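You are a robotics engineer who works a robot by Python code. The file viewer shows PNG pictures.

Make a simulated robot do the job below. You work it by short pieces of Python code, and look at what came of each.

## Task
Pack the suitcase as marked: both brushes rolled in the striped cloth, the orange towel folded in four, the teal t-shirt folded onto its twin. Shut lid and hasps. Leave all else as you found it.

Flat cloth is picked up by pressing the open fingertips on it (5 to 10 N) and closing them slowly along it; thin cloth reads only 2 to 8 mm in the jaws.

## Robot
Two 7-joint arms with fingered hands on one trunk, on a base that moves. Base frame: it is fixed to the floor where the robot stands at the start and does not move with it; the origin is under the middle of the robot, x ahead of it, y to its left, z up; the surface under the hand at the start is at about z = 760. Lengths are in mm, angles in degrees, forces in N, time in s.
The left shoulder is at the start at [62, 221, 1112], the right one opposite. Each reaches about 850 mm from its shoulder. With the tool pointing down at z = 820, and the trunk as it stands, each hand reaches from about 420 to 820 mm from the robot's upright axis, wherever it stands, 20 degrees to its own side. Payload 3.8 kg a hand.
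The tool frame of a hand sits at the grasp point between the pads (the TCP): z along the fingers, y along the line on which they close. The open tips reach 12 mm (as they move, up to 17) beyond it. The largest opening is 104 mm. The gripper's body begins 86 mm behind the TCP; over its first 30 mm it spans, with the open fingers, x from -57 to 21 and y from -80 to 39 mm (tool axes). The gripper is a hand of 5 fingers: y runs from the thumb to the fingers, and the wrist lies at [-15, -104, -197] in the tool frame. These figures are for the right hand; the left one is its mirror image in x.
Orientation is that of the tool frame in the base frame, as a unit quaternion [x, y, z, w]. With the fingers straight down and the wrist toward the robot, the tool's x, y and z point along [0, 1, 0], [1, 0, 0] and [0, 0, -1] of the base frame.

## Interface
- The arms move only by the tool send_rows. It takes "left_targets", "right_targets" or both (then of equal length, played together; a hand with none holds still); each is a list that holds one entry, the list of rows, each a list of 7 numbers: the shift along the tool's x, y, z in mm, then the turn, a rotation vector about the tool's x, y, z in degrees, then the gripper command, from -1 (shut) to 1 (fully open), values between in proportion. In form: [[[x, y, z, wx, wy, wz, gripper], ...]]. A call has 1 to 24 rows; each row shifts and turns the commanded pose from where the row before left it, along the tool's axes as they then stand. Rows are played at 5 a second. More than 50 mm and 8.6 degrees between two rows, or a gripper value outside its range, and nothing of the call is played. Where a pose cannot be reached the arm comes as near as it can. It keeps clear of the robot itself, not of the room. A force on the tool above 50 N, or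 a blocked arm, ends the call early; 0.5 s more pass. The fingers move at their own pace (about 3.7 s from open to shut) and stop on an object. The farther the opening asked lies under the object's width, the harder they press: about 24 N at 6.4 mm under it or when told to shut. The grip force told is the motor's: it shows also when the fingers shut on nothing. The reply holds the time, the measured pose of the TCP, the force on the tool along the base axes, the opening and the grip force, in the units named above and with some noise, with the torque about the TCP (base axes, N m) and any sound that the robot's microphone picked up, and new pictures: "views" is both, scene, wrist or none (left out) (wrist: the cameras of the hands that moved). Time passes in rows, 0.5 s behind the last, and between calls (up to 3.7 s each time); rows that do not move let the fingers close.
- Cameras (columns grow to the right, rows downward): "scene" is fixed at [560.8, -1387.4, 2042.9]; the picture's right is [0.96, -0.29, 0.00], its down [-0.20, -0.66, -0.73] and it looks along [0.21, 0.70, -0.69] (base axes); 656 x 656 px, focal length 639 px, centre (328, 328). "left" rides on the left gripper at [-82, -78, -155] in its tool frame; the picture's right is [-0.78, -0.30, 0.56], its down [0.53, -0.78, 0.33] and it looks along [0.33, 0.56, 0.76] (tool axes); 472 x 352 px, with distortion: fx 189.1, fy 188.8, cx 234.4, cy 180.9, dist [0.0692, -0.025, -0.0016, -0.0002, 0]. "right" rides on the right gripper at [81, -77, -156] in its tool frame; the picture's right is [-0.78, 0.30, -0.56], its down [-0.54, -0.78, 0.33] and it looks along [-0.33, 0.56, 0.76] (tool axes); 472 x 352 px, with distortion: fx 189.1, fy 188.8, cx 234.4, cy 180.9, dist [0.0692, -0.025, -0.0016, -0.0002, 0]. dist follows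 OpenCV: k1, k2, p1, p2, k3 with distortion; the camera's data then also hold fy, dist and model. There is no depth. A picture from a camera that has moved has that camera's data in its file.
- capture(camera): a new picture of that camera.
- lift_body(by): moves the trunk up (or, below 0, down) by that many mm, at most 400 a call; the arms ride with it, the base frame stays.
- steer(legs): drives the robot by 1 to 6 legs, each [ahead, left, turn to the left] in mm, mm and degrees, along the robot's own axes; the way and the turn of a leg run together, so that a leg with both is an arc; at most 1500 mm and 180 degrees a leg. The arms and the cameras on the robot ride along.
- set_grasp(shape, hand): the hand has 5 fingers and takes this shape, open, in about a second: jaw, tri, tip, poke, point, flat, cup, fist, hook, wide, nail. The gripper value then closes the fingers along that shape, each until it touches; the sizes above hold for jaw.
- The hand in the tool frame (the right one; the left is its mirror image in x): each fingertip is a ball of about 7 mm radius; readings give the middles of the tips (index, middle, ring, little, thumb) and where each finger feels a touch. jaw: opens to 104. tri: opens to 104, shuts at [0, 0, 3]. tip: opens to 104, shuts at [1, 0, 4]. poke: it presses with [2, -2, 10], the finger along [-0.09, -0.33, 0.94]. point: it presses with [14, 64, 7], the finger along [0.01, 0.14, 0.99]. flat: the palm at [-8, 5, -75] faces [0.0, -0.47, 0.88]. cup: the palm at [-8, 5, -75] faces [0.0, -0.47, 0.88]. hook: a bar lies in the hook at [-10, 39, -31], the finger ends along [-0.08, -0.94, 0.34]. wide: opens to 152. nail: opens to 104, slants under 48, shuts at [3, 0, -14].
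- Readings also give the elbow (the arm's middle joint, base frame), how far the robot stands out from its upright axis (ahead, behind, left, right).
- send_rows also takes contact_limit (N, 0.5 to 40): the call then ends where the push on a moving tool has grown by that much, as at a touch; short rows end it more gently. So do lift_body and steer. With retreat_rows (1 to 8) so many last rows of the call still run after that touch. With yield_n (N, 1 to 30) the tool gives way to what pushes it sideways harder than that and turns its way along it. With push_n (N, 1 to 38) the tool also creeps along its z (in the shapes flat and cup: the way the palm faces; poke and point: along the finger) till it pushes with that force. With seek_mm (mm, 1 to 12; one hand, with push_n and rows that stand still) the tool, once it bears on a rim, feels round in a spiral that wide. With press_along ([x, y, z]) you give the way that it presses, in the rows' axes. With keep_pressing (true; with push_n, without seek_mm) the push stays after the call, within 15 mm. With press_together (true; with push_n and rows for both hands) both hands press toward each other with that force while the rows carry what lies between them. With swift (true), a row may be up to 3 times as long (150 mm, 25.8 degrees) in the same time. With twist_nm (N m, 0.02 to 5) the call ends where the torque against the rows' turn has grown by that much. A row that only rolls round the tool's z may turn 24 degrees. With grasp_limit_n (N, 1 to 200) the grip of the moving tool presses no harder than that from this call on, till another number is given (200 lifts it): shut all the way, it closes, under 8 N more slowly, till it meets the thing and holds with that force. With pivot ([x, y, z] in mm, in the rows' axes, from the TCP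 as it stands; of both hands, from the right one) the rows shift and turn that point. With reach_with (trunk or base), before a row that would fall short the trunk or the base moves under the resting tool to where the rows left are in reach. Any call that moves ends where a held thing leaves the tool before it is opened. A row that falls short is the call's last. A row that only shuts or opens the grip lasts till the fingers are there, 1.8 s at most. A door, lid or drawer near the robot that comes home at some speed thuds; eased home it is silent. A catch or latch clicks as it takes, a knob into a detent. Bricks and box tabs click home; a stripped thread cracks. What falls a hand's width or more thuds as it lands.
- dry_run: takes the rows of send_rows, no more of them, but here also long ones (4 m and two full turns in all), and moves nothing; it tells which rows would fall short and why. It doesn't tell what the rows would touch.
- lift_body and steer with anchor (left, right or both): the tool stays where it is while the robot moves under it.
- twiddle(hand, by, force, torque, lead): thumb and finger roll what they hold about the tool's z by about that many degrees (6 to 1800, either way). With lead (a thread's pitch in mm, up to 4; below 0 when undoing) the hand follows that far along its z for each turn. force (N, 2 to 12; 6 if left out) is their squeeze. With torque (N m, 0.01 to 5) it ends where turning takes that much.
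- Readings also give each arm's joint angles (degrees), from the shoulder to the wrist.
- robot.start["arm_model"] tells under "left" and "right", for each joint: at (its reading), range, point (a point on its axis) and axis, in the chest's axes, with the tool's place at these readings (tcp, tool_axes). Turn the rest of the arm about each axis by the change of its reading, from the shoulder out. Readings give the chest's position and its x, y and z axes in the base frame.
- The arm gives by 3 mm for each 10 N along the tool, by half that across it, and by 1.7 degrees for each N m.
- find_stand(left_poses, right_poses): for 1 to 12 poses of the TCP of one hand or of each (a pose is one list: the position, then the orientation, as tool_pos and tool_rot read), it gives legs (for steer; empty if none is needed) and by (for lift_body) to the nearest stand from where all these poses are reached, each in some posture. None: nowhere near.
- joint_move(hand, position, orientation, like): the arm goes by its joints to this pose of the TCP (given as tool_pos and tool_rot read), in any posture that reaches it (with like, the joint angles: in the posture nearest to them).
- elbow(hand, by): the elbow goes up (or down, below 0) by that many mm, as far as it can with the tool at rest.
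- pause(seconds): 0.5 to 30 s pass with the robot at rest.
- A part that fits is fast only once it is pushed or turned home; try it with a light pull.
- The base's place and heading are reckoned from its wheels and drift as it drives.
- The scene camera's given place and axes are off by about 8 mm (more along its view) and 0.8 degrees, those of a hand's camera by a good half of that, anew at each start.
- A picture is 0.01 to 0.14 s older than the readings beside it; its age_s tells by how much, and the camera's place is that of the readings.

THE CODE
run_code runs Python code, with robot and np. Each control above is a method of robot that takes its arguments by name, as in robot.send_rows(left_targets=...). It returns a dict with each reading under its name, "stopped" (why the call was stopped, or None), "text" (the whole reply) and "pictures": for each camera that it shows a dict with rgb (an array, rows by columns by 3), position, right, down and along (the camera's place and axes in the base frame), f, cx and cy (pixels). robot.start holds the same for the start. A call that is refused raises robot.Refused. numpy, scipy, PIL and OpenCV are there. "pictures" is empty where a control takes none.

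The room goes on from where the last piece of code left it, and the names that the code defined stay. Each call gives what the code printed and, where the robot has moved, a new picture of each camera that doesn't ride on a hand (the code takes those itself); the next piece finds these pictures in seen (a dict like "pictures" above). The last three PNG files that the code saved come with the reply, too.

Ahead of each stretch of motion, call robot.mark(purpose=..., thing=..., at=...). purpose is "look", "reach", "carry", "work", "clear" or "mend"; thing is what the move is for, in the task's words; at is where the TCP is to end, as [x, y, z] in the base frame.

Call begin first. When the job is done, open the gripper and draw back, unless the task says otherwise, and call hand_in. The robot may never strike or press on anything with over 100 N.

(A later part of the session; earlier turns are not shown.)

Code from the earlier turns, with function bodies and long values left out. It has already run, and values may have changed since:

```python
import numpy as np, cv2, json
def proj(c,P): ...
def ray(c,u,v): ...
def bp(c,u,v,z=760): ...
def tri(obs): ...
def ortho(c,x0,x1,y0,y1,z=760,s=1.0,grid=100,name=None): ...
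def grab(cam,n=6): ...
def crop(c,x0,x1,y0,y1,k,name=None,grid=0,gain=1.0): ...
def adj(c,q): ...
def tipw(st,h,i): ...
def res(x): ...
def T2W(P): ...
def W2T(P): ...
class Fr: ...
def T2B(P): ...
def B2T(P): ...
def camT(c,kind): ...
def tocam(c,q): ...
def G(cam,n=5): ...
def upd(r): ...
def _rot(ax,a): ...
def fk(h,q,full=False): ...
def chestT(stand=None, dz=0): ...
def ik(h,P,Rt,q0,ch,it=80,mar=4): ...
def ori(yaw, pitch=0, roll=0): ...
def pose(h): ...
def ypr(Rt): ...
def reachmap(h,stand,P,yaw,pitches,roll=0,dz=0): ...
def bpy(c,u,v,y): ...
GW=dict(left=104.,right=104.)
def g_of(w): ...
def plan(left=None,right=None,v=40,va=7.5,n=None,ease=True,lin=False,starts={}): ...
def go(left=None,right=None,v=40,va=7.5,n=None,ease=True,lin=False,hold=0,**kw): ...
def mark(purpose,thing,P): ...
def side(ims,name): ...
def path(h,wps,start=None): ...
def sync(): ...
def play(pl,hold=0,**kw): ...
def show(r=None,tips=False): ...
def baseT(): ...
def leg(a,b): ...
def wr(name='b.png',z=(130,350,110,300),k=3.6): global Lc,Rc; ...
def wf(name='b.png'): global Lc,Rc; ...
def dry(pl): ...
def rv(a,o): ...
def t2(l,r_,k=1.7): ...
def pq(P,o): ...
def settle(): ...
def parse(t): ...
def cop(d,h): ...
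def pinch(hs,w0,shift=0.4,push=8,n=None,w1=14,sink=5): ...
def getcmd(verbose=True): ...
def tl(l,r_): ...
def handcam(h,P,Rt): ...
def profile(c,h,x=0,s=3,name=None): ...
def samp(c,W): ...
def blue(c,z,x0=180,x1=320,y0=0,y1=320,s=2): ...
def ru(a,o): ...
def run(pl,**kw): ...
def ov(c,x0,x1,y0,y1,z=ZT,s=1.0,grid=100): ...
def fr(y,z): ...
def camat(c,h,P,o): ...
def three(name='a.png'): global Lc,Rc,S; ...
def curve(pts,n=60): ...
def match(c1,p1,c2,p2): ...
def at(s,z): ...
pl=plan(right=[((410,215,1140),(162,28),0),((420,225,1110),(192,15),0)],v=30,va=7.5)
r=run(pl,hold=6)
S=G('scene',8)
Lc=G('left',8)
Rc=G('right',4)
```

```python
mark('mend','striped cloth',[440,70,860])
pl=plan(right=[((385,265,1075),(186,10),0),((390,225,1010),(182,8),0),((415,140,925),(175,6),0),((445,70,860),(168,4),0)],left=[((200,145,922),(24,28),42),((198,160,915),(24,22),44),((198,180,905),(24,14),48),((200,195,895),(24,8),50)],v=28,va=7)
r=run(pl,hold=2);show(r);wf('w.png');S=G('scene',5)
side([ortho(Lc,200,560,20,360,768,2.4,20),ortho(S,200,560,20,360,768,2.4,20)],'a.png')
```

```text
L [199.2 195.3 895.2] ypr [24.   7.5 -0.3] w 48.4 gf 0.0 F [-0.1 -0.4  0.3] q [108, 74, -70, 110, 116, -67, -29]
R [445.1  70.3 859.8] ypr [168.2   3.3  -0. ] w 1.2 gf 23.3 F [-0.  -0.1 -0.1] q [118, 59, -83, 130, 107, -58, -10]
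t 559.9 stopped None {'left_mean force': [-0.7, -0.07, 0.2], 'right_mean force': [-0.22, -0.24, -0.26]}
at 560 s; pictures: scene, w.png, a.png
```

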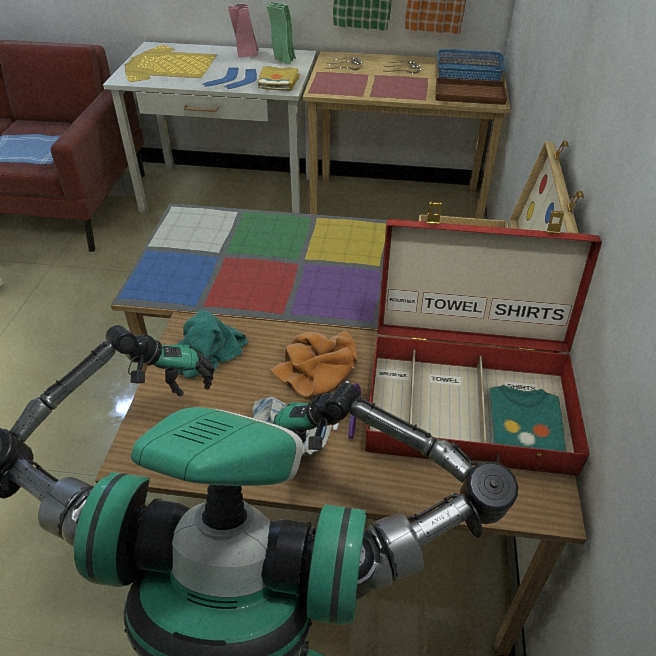

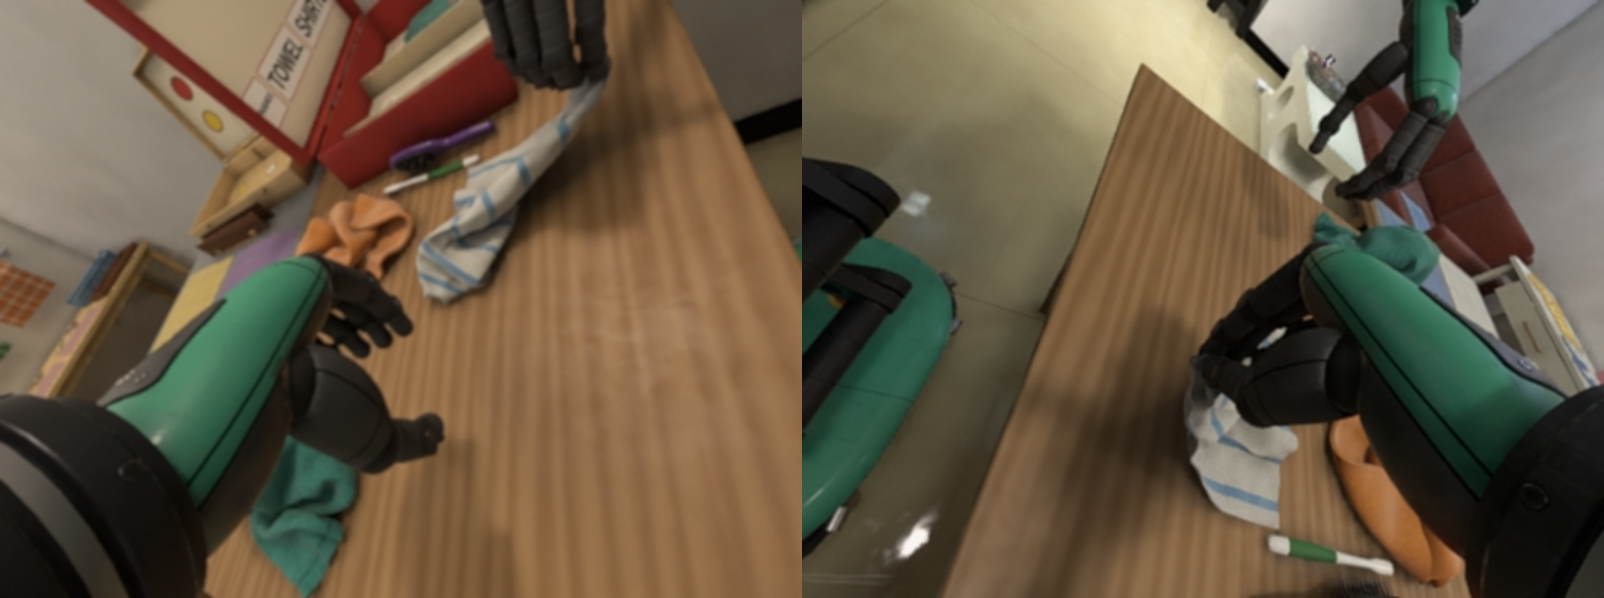

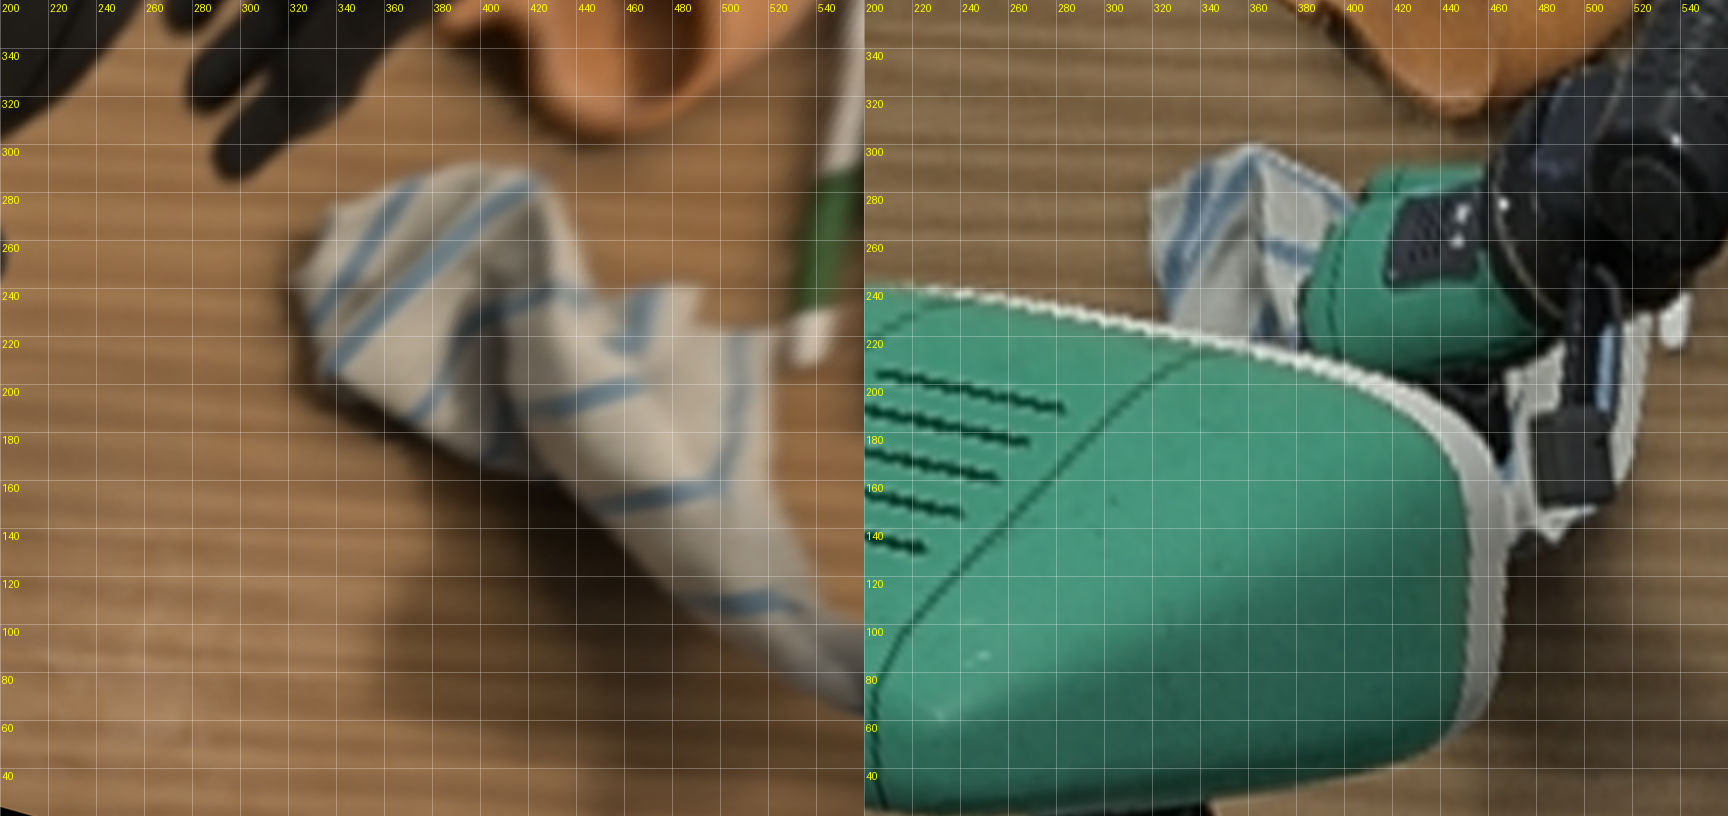

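```python
mark('mend','striped cloth',[265,105,783])
pl=plan(right=[((380,75,850),(155,3),0),((300,95,815),(140,2),0),((262,105,783),(132,0),0)],left=[((165,190,897),(24,7),50),((135,180,900),(24,6),50),((120,170,900),(24,6),50)],v=30,va=7)
r=run(pl)
r=go(right=[(None,None,30)],n=1,hold=1)
r=run(plan(right=[((265,105,825),(134,0),34),((480,130,880),(155,4),44)],left=[((122,168,898),(25,6),48),((190,120,870),(30,4),44)],v=38))
show(r);wf('w.png')
side([ortho(Lc,200,560,20,360,768,2.4,20),ortho(Rc,200,560,20,360,768,2.4,20)],'a.png')
```

```text
!! off by right [ 1.5  0.2 -2. ]
L [188.6 120.6 870.5] ypr [30.   3.6 -0. ] w 44.3 gf 0.1 F [-0.5 -0.2  0.3] q [104, 88, -67, 128, 112, -64, -18]
R [480.3 130.1 880.7] ypr [154.8   3.4  -0.1] w 42.8 gf 0.1 F [-0.1 -0.5 -0.4] q [116, 60, -79, 123, 103, -61, -4]
t 565.9 stopped None {}
at 566 s; pictures: scene, w.png, a.png
```

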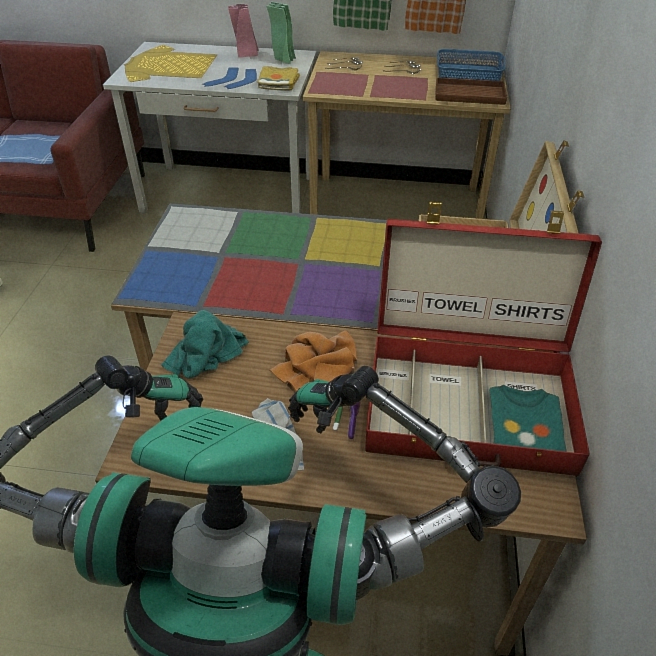

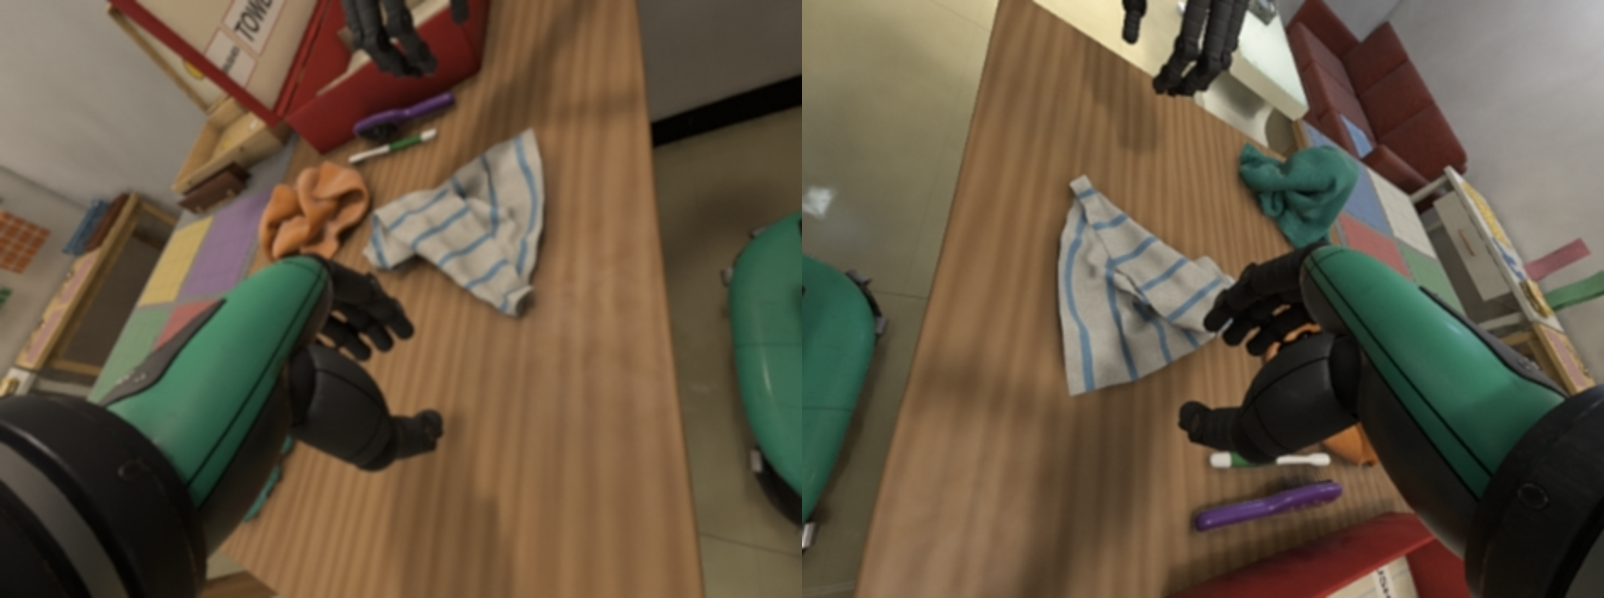

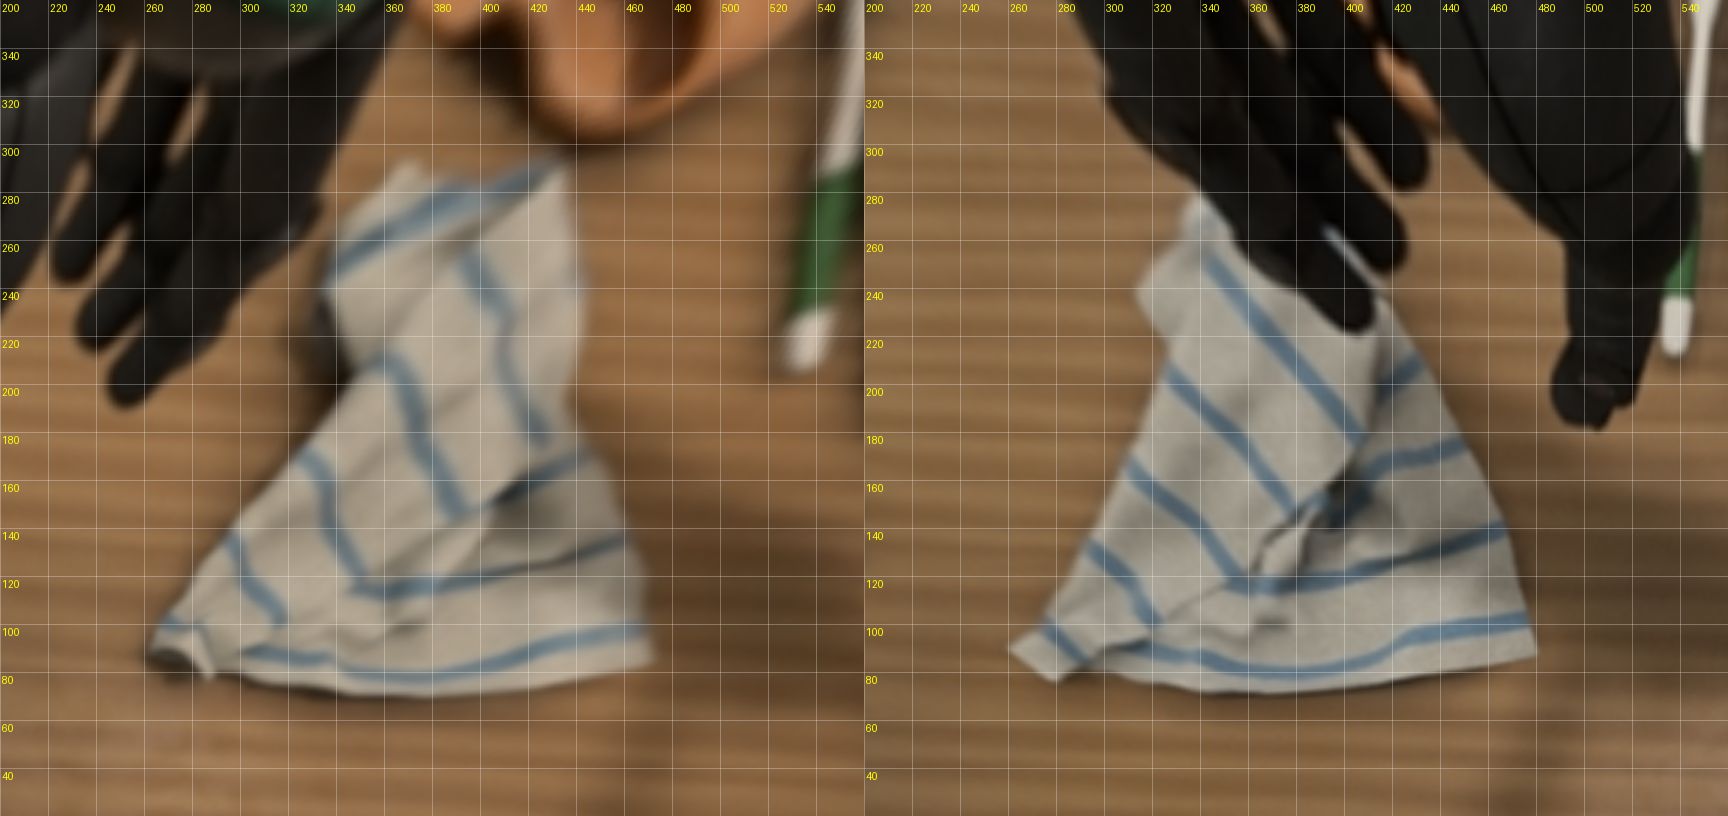

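```python
S=G('scene',10);Lc=G('left',10)
side([crop(S,240,310,390,440,13,gain=1.3,grid=5),crop(Lc,205,290,95,175,10,gain=1.35,grid=10)],'a.png')
```

```text
at 566 s; pictures: a.png
```

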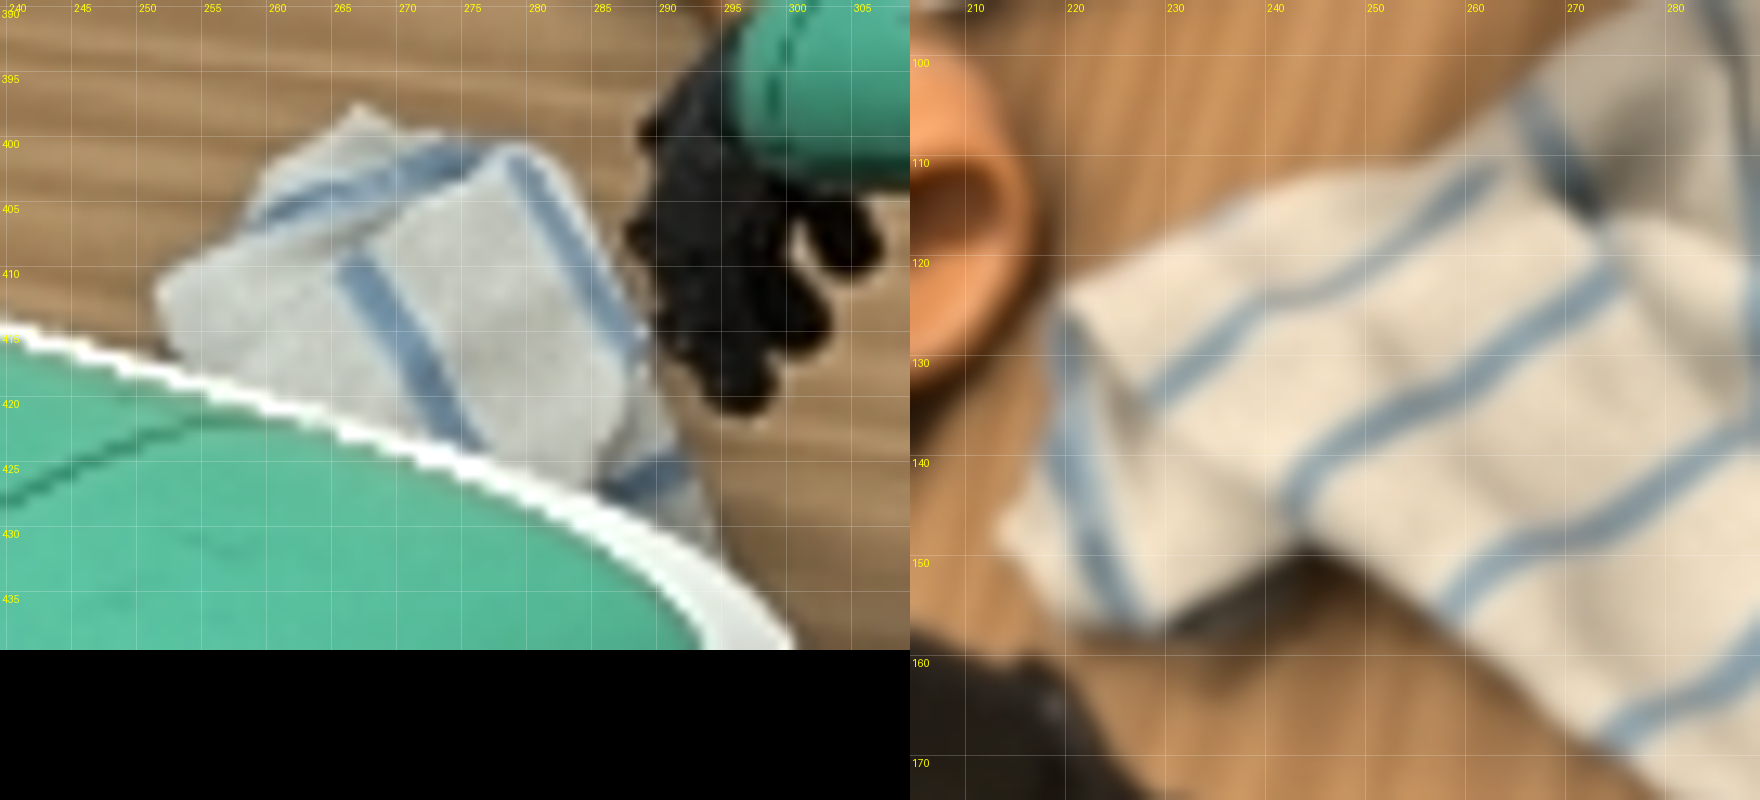

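```python
mark('mend','striped cloth',[459,100,778])
pl=plan(left=[((255,98,825),(34,2),36),((281,92,795),(35,1),34),((282,92,779.5),(35,1),34)],right=[((466,108,825),(145,2),36),((460,100,795),(142,1),34),((459,100,779),(142,1),34)],v=25)
r=run(pl)
r=pinch(['left','right'],34,shift=0.3,push=8,sink=4);wf('w.png')
```

```text
z at press {'left': np.float64(775.4), 'right': np.float64(773.7)} {'left': (array([ 0.9,  0.2, -9.1]), array([-2.4, 30.8])), 'right': (array([  0. ,  -0.5, -10.5]), array([ -0.7, -10.6]))} closing: None [(10.8, 774.5, 11.9), (12.4, 772.0, 11.6)]
L [286.1  94.1 774.8] ypr [35.   1.  -0.3] w 3.7 gf 23.8 F [-1.  -1.6 12.4] q [98, 75, -79, 139, 79, -54, 14]
R [455.3 104.1 772.8] ypr [141.9   1.2  -0.4] w 3.7 gf 23.7 F [ 0.7  1.8 13. ] q [109, 58, -91, 134, 72, -54, 26]
t 572.3 stopped None {'left_mean force': [0.53, 0.01, 11.37], 'right_mean force': [-0.89, 0.91, 12.2]}
at 572 s; pictures: scene, w.png
```

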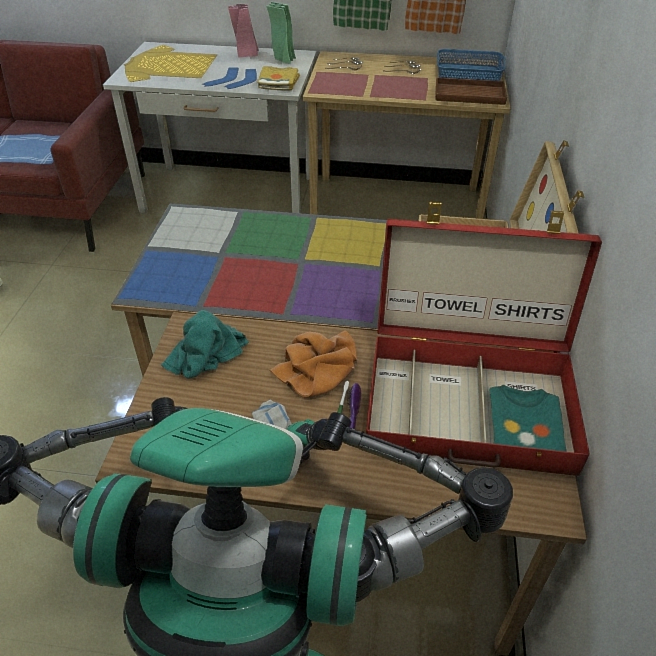

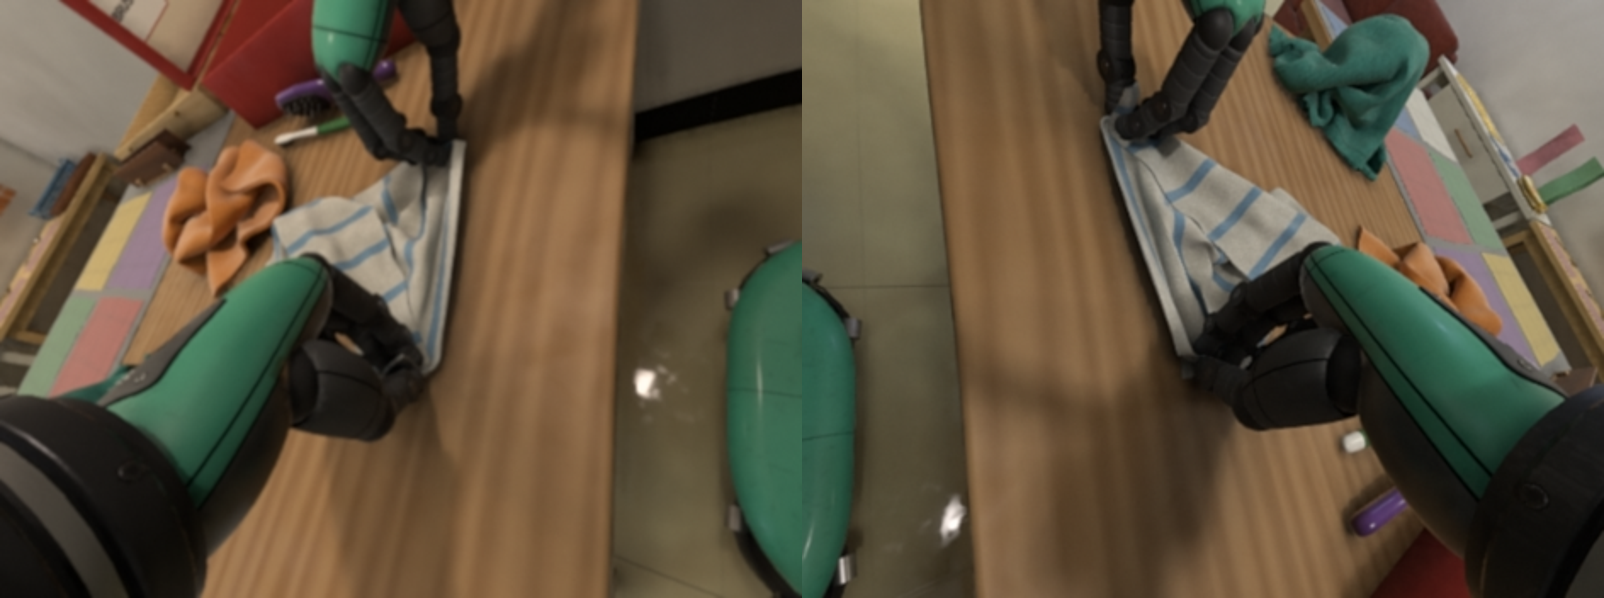

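```python
mark('mend','striped cloth',[470,135,1090])
def pair(c,ang,L):
    d=np.array([np.cos(np.radians(ang)),np.sin(np.radians(ang)),0]);c=np.array(c,float);return c-d*L/2,c+d*L/2
wl=[];wr_=[]
for c,ang,yl,yr,p in[((372,110,830),2,35,143,2),((390,160,960),-18,35,148,8),((410,190,1090),-40,35,152,15)]:
    a,b=pair(c,ang,170);wl.append((a,(yl,p),0));wr_.append((b,(yr,p),0))
pl=plan(left=wl,right=wr_,v=35);r=run(pl,hold=6);show(r)
S=G('scene',4);Lc=G('left',3);Rc=G('right',3)
side([crop(S,215,355,300,440,5,gain=1.3,grid=20),crop(Lc,150,400,130,352,2.2,gain=1.4),crop(Rc,70,320,130,352,2.2,gain=1.4)],'a.png')
```

```text
!! off by right [-2.7  3.3 -0.5]
L [ 346.2  245.6 1089.9] ypr [35.1 14.7  0.1] w 0.0 gf 24.2 F [-0.1 -0.7  0.2] q [126, 41, -63, 89, 101, -74, 2]
R [ 472.4  138.6 1089.5] ypr [152.3  14.2   0.6] w 1.6 gf 23.9 F [-0.3 -0.3 -0.8] q [130, 52, -66, 104, 117, -73, 0]
t 576.0 stopped None {'left_mean force': [-0.5, -0.51, 0.32], 'right_mean force': [-0.44, -0.12, -0.57]}
at 580 s; pictures: scene, a.png
```

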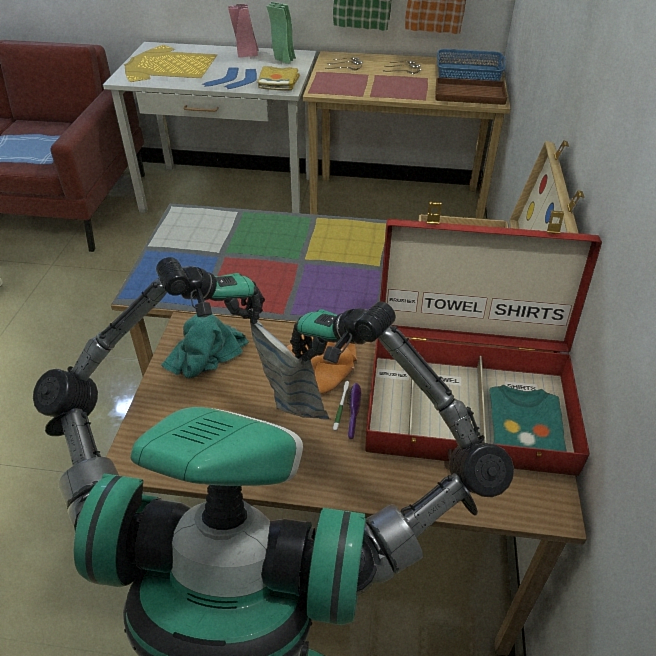

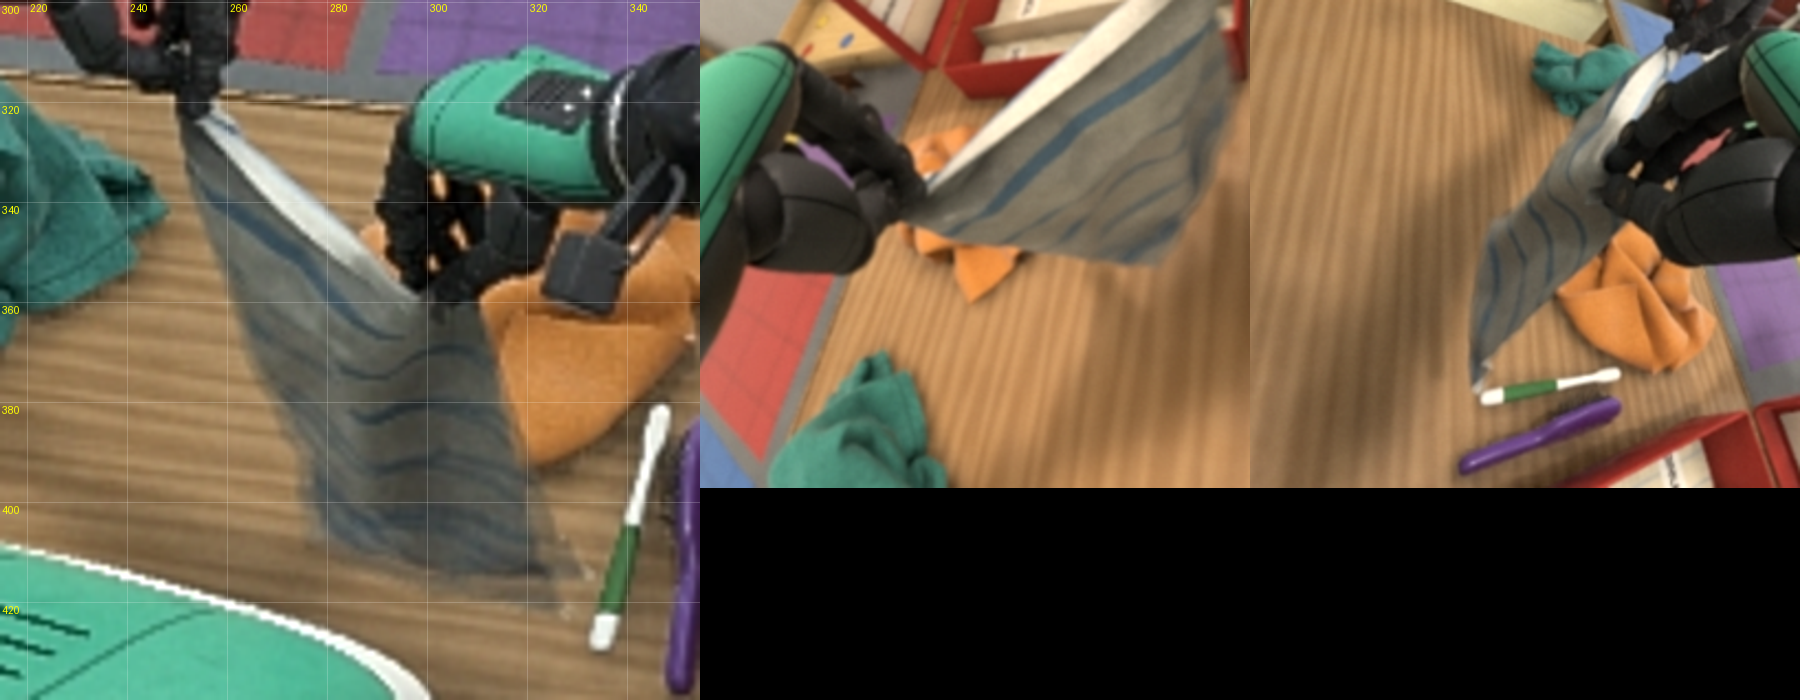

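```python
S=G('scene',8);Lc=G('left',5);Rc=G('right',5)
side([crop(S,235,345,310,435,6,gain=1.5,grid=20),crop(Lc,210,420,110,280,3,gain=1.5),crop(Rc,140,300,130,330,3,gain=1.5)],'a.png')
```

```text
at 580 s; pictures: a.png
```

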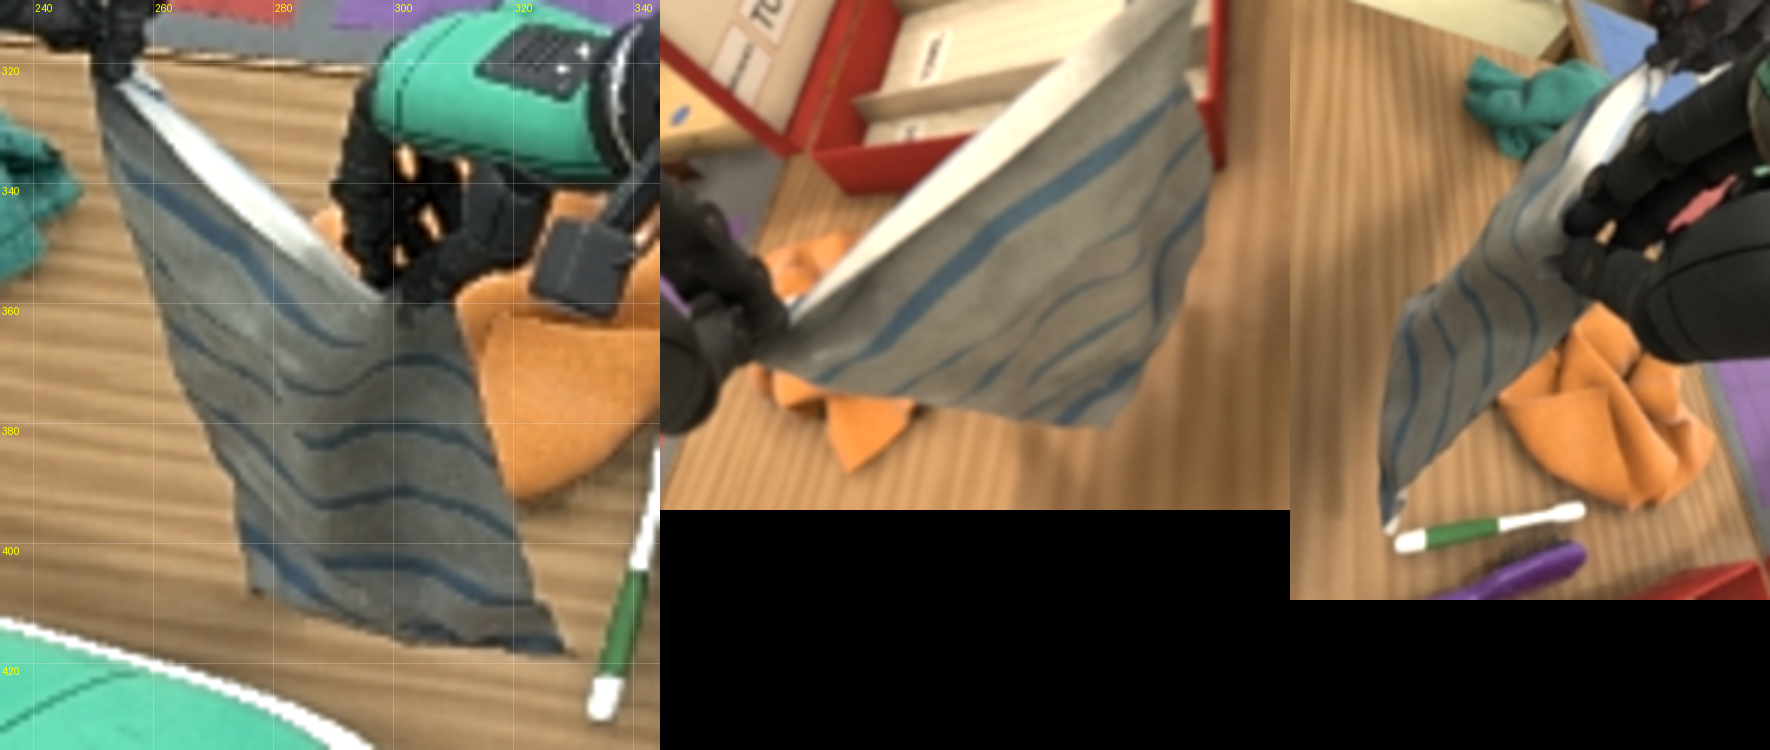

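```python
wl=[];wr_=[]
for c,ang,yl,yr,p in[((470,160,1080),-70,20,170,8),((498,145,1035),-88,8,180,2),((420,143,945),-90,5,180,0),((320,143,850),-90,5,180,0),((245,143,792),-90,5,180,0),((232,143,784),-90,5,180,0)]:
    a,b=pair(c,ang,169);wl.append((a,(yl,p),0));wr_.append((b,(yr,p),0))
pl=plan(left=wl,right=wr_,v=26,va=6);t=dry(pl);print(t[:500],len(pl['left']['rows']))
if 'short' not in t:
    mark('mend','striped cloth',[232,58,784])
    r=play(pl);show(r);wf('w.png')
```

```text
every row is in reach 22
L [230.8 228.5 784.6] ypr [ 5.1 -0.2  0.3] w 0.0 gf 23.9 F [-0.2 -2.1  0.2] q [95, 57, -68, 96, 109, -73, -49]
R [232.6  57.8 782.6] ypr [-179.6   -0.7    0.8] w 1.6 gf 23.7 F [0.4 1.3 0.4] q [112, 13, -90, 105, 92, -53, -1]
t 585.2 stopped None {}
at 586 s; pictures: scene, w.png
```

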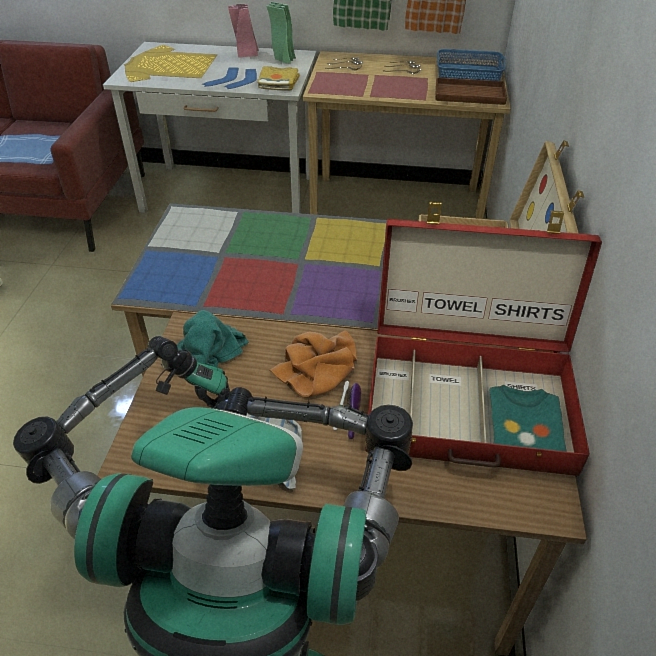

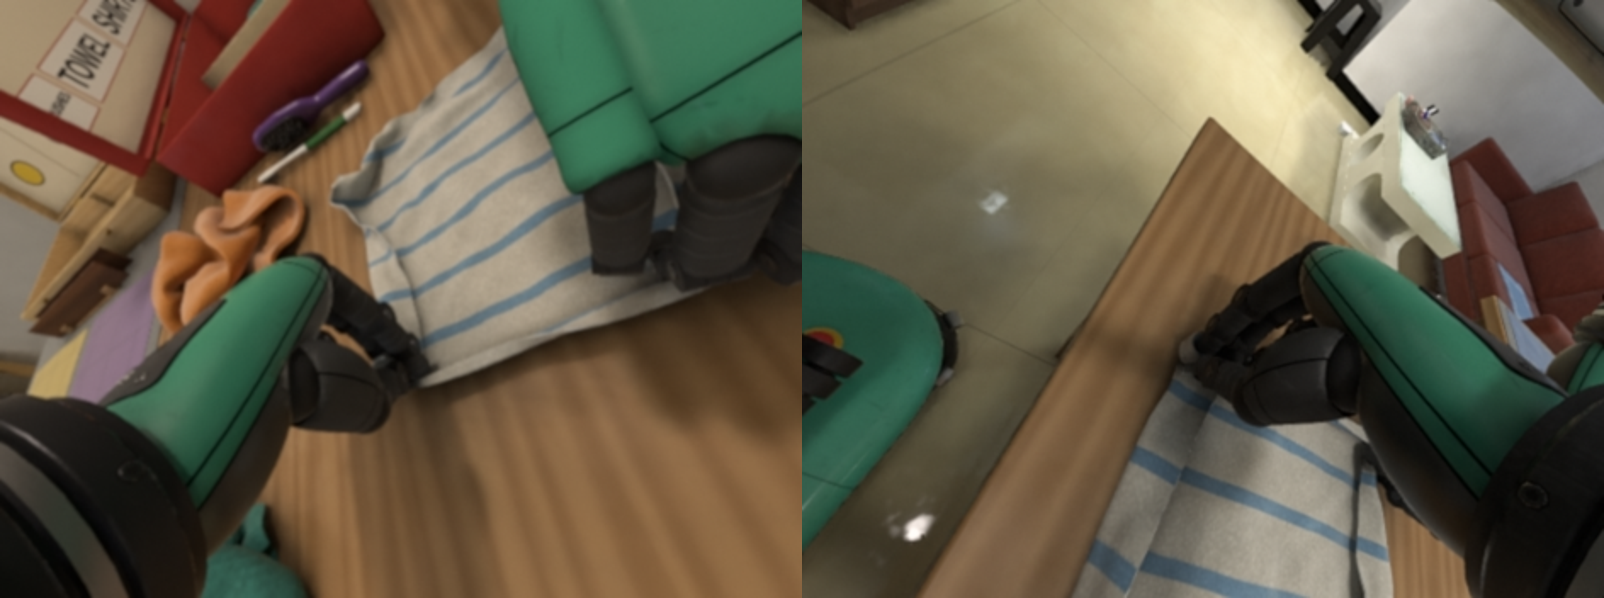

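```python
mark('clear','striped cloth',[520,130,890])
r=go(left=[((230,229,783),None,26)],right=[((231,60,783),None,26)],n=1,hold=1)
r=run(plan(left=[((222,232,820),(8,0),34),((190,215,885),(25,4),44)],right=[((236,60,825),(176,0),34),((510,120,895),(150,4),60)],v=38))
show(r);wf('w.png')
side([ortho(Lc,180,620,-20,400,766,2,20),ortho(Rc,180,620,-20,400,766,2,20)],'a.png')
```

```text
L [189.8 216.1 886. ] ypr [24.9  3.4 -0. ] w 42.5 gf 0.0 F [-0.5 -0.1  0.2] q [102, 69, -63, 104, 110, -72, -28]
R [509.7 121.  895.6] ypr [150.2   3.3   0.4] w 60.1 gf 0.1 F [-0.3 -0.5 -0.2] q [117, 66, -77, 125, 105, -64, -1]
t 589.8 stopped None {}
at 590 s; pictures: scene, w.png, a.png
```

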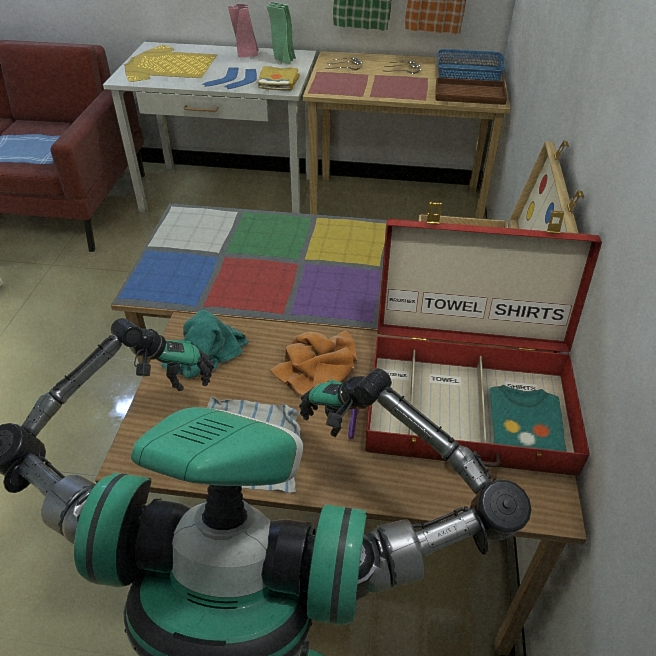

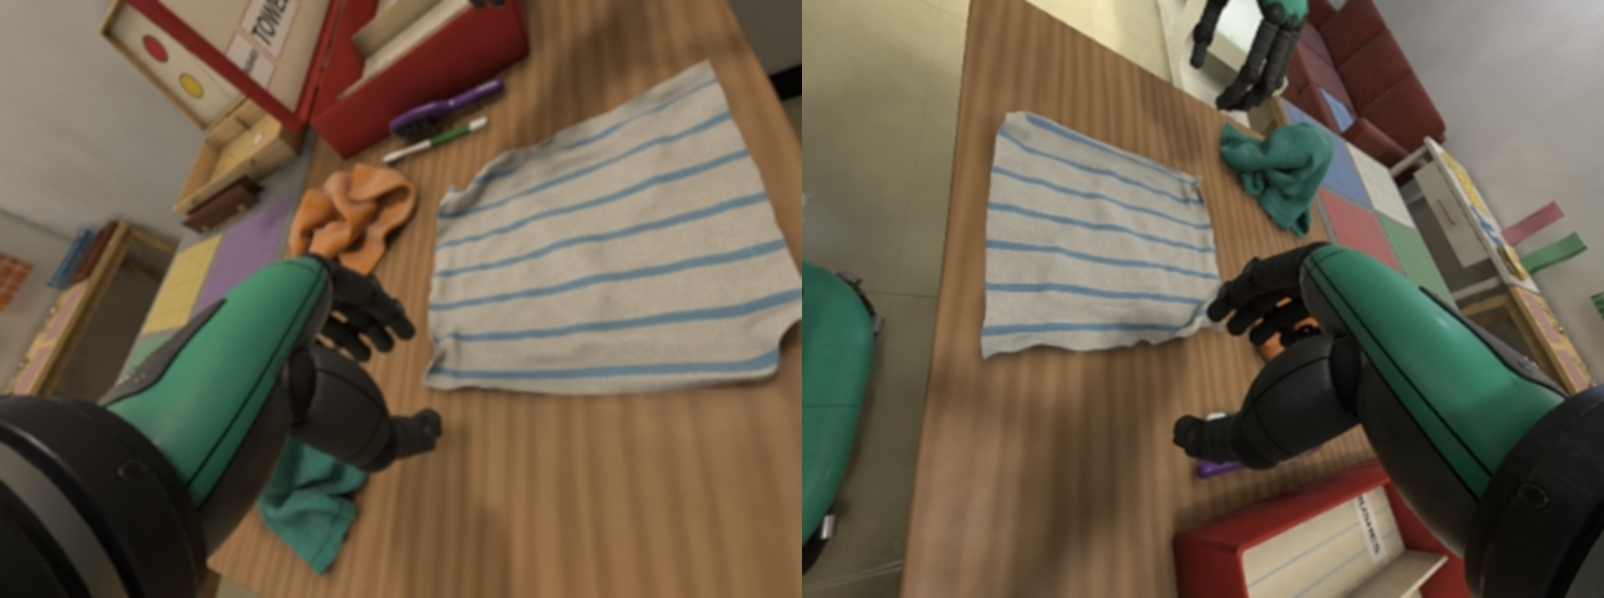

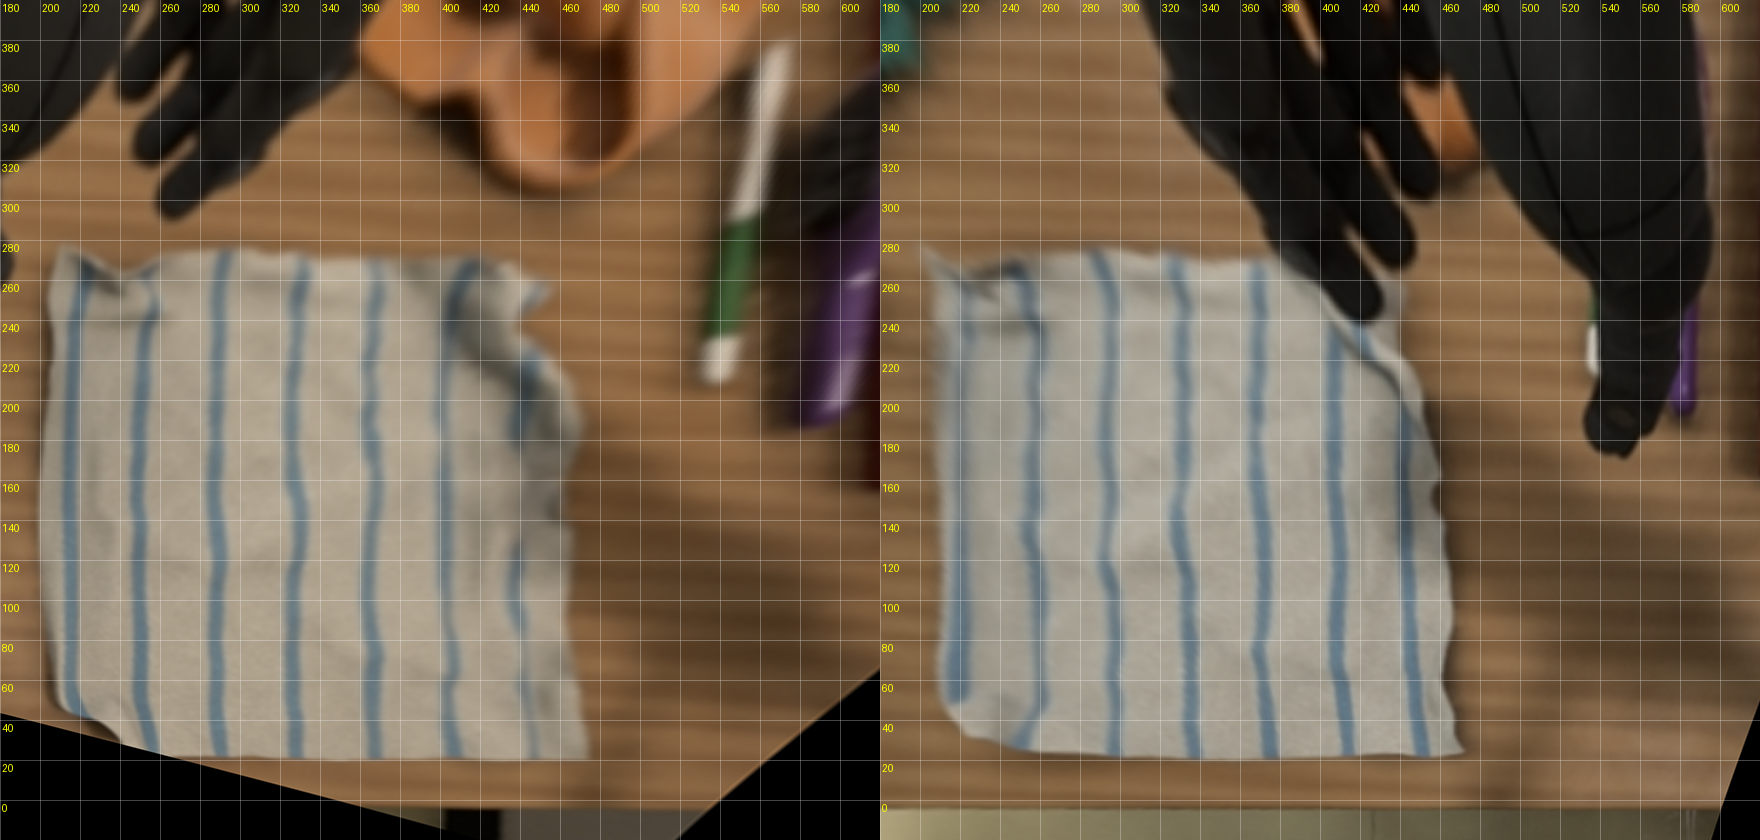

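```python
mark('reach','toothbrush',[543,262,758])
r=upd(robot.set_grasp(shape='nail',hand='right'));GW['right']=104
r=run(plan(right=[((525,200,880),(163,0),60),((538,255,845),(171,0),26)],v=22),hold=5)
show(r,True);wf('w.png');S=G('scene',5)
side([ortho(Lc,480,660,160,400,769,3.2,20),ortho(Rc,480,660,160,400,769,3.2,20),ortho(S,480,660,160,400,769,3.2,20)],'a.png')
```

```text
L [189.8 216.3 885.9] ypr [24.9  3.4 -0. ] w 42.5 gf 0.1 F [-0.3 -0.6  0.3] q [102, 69, -63, 104, 110, -73, -28]
   tips [[-5.5, 28.4, 4.7], [11.5, 29.3, 4.1], [27.4, 29.1, 0.2], [41.7, 30.6, -12.0], [0.3, -30.2, 3.0]]
R [536.9 255.1 844. ] ypr [171.1  -0.5   0.9] w 25.7 gf 0.1 F [ 0.2 -0.6  0. ] q [110, 44, -78, 83, 114, -76, -46]
   tips [[1.7, 20.0, -13.7], [-9.2, -4.1, -46.8], [-25.5, -6.9, -54.6], [-36.1, -7.8, -61.9], [1.9, -19.8, -15.0]]
t 593.9 stopped None {'left_mean force': [-0.57, -0.29, 0.22], 'right_mean force': [-0.01, -0.4, -0.1]}
at 594 s; pictures: scene, w.png, a.png
```

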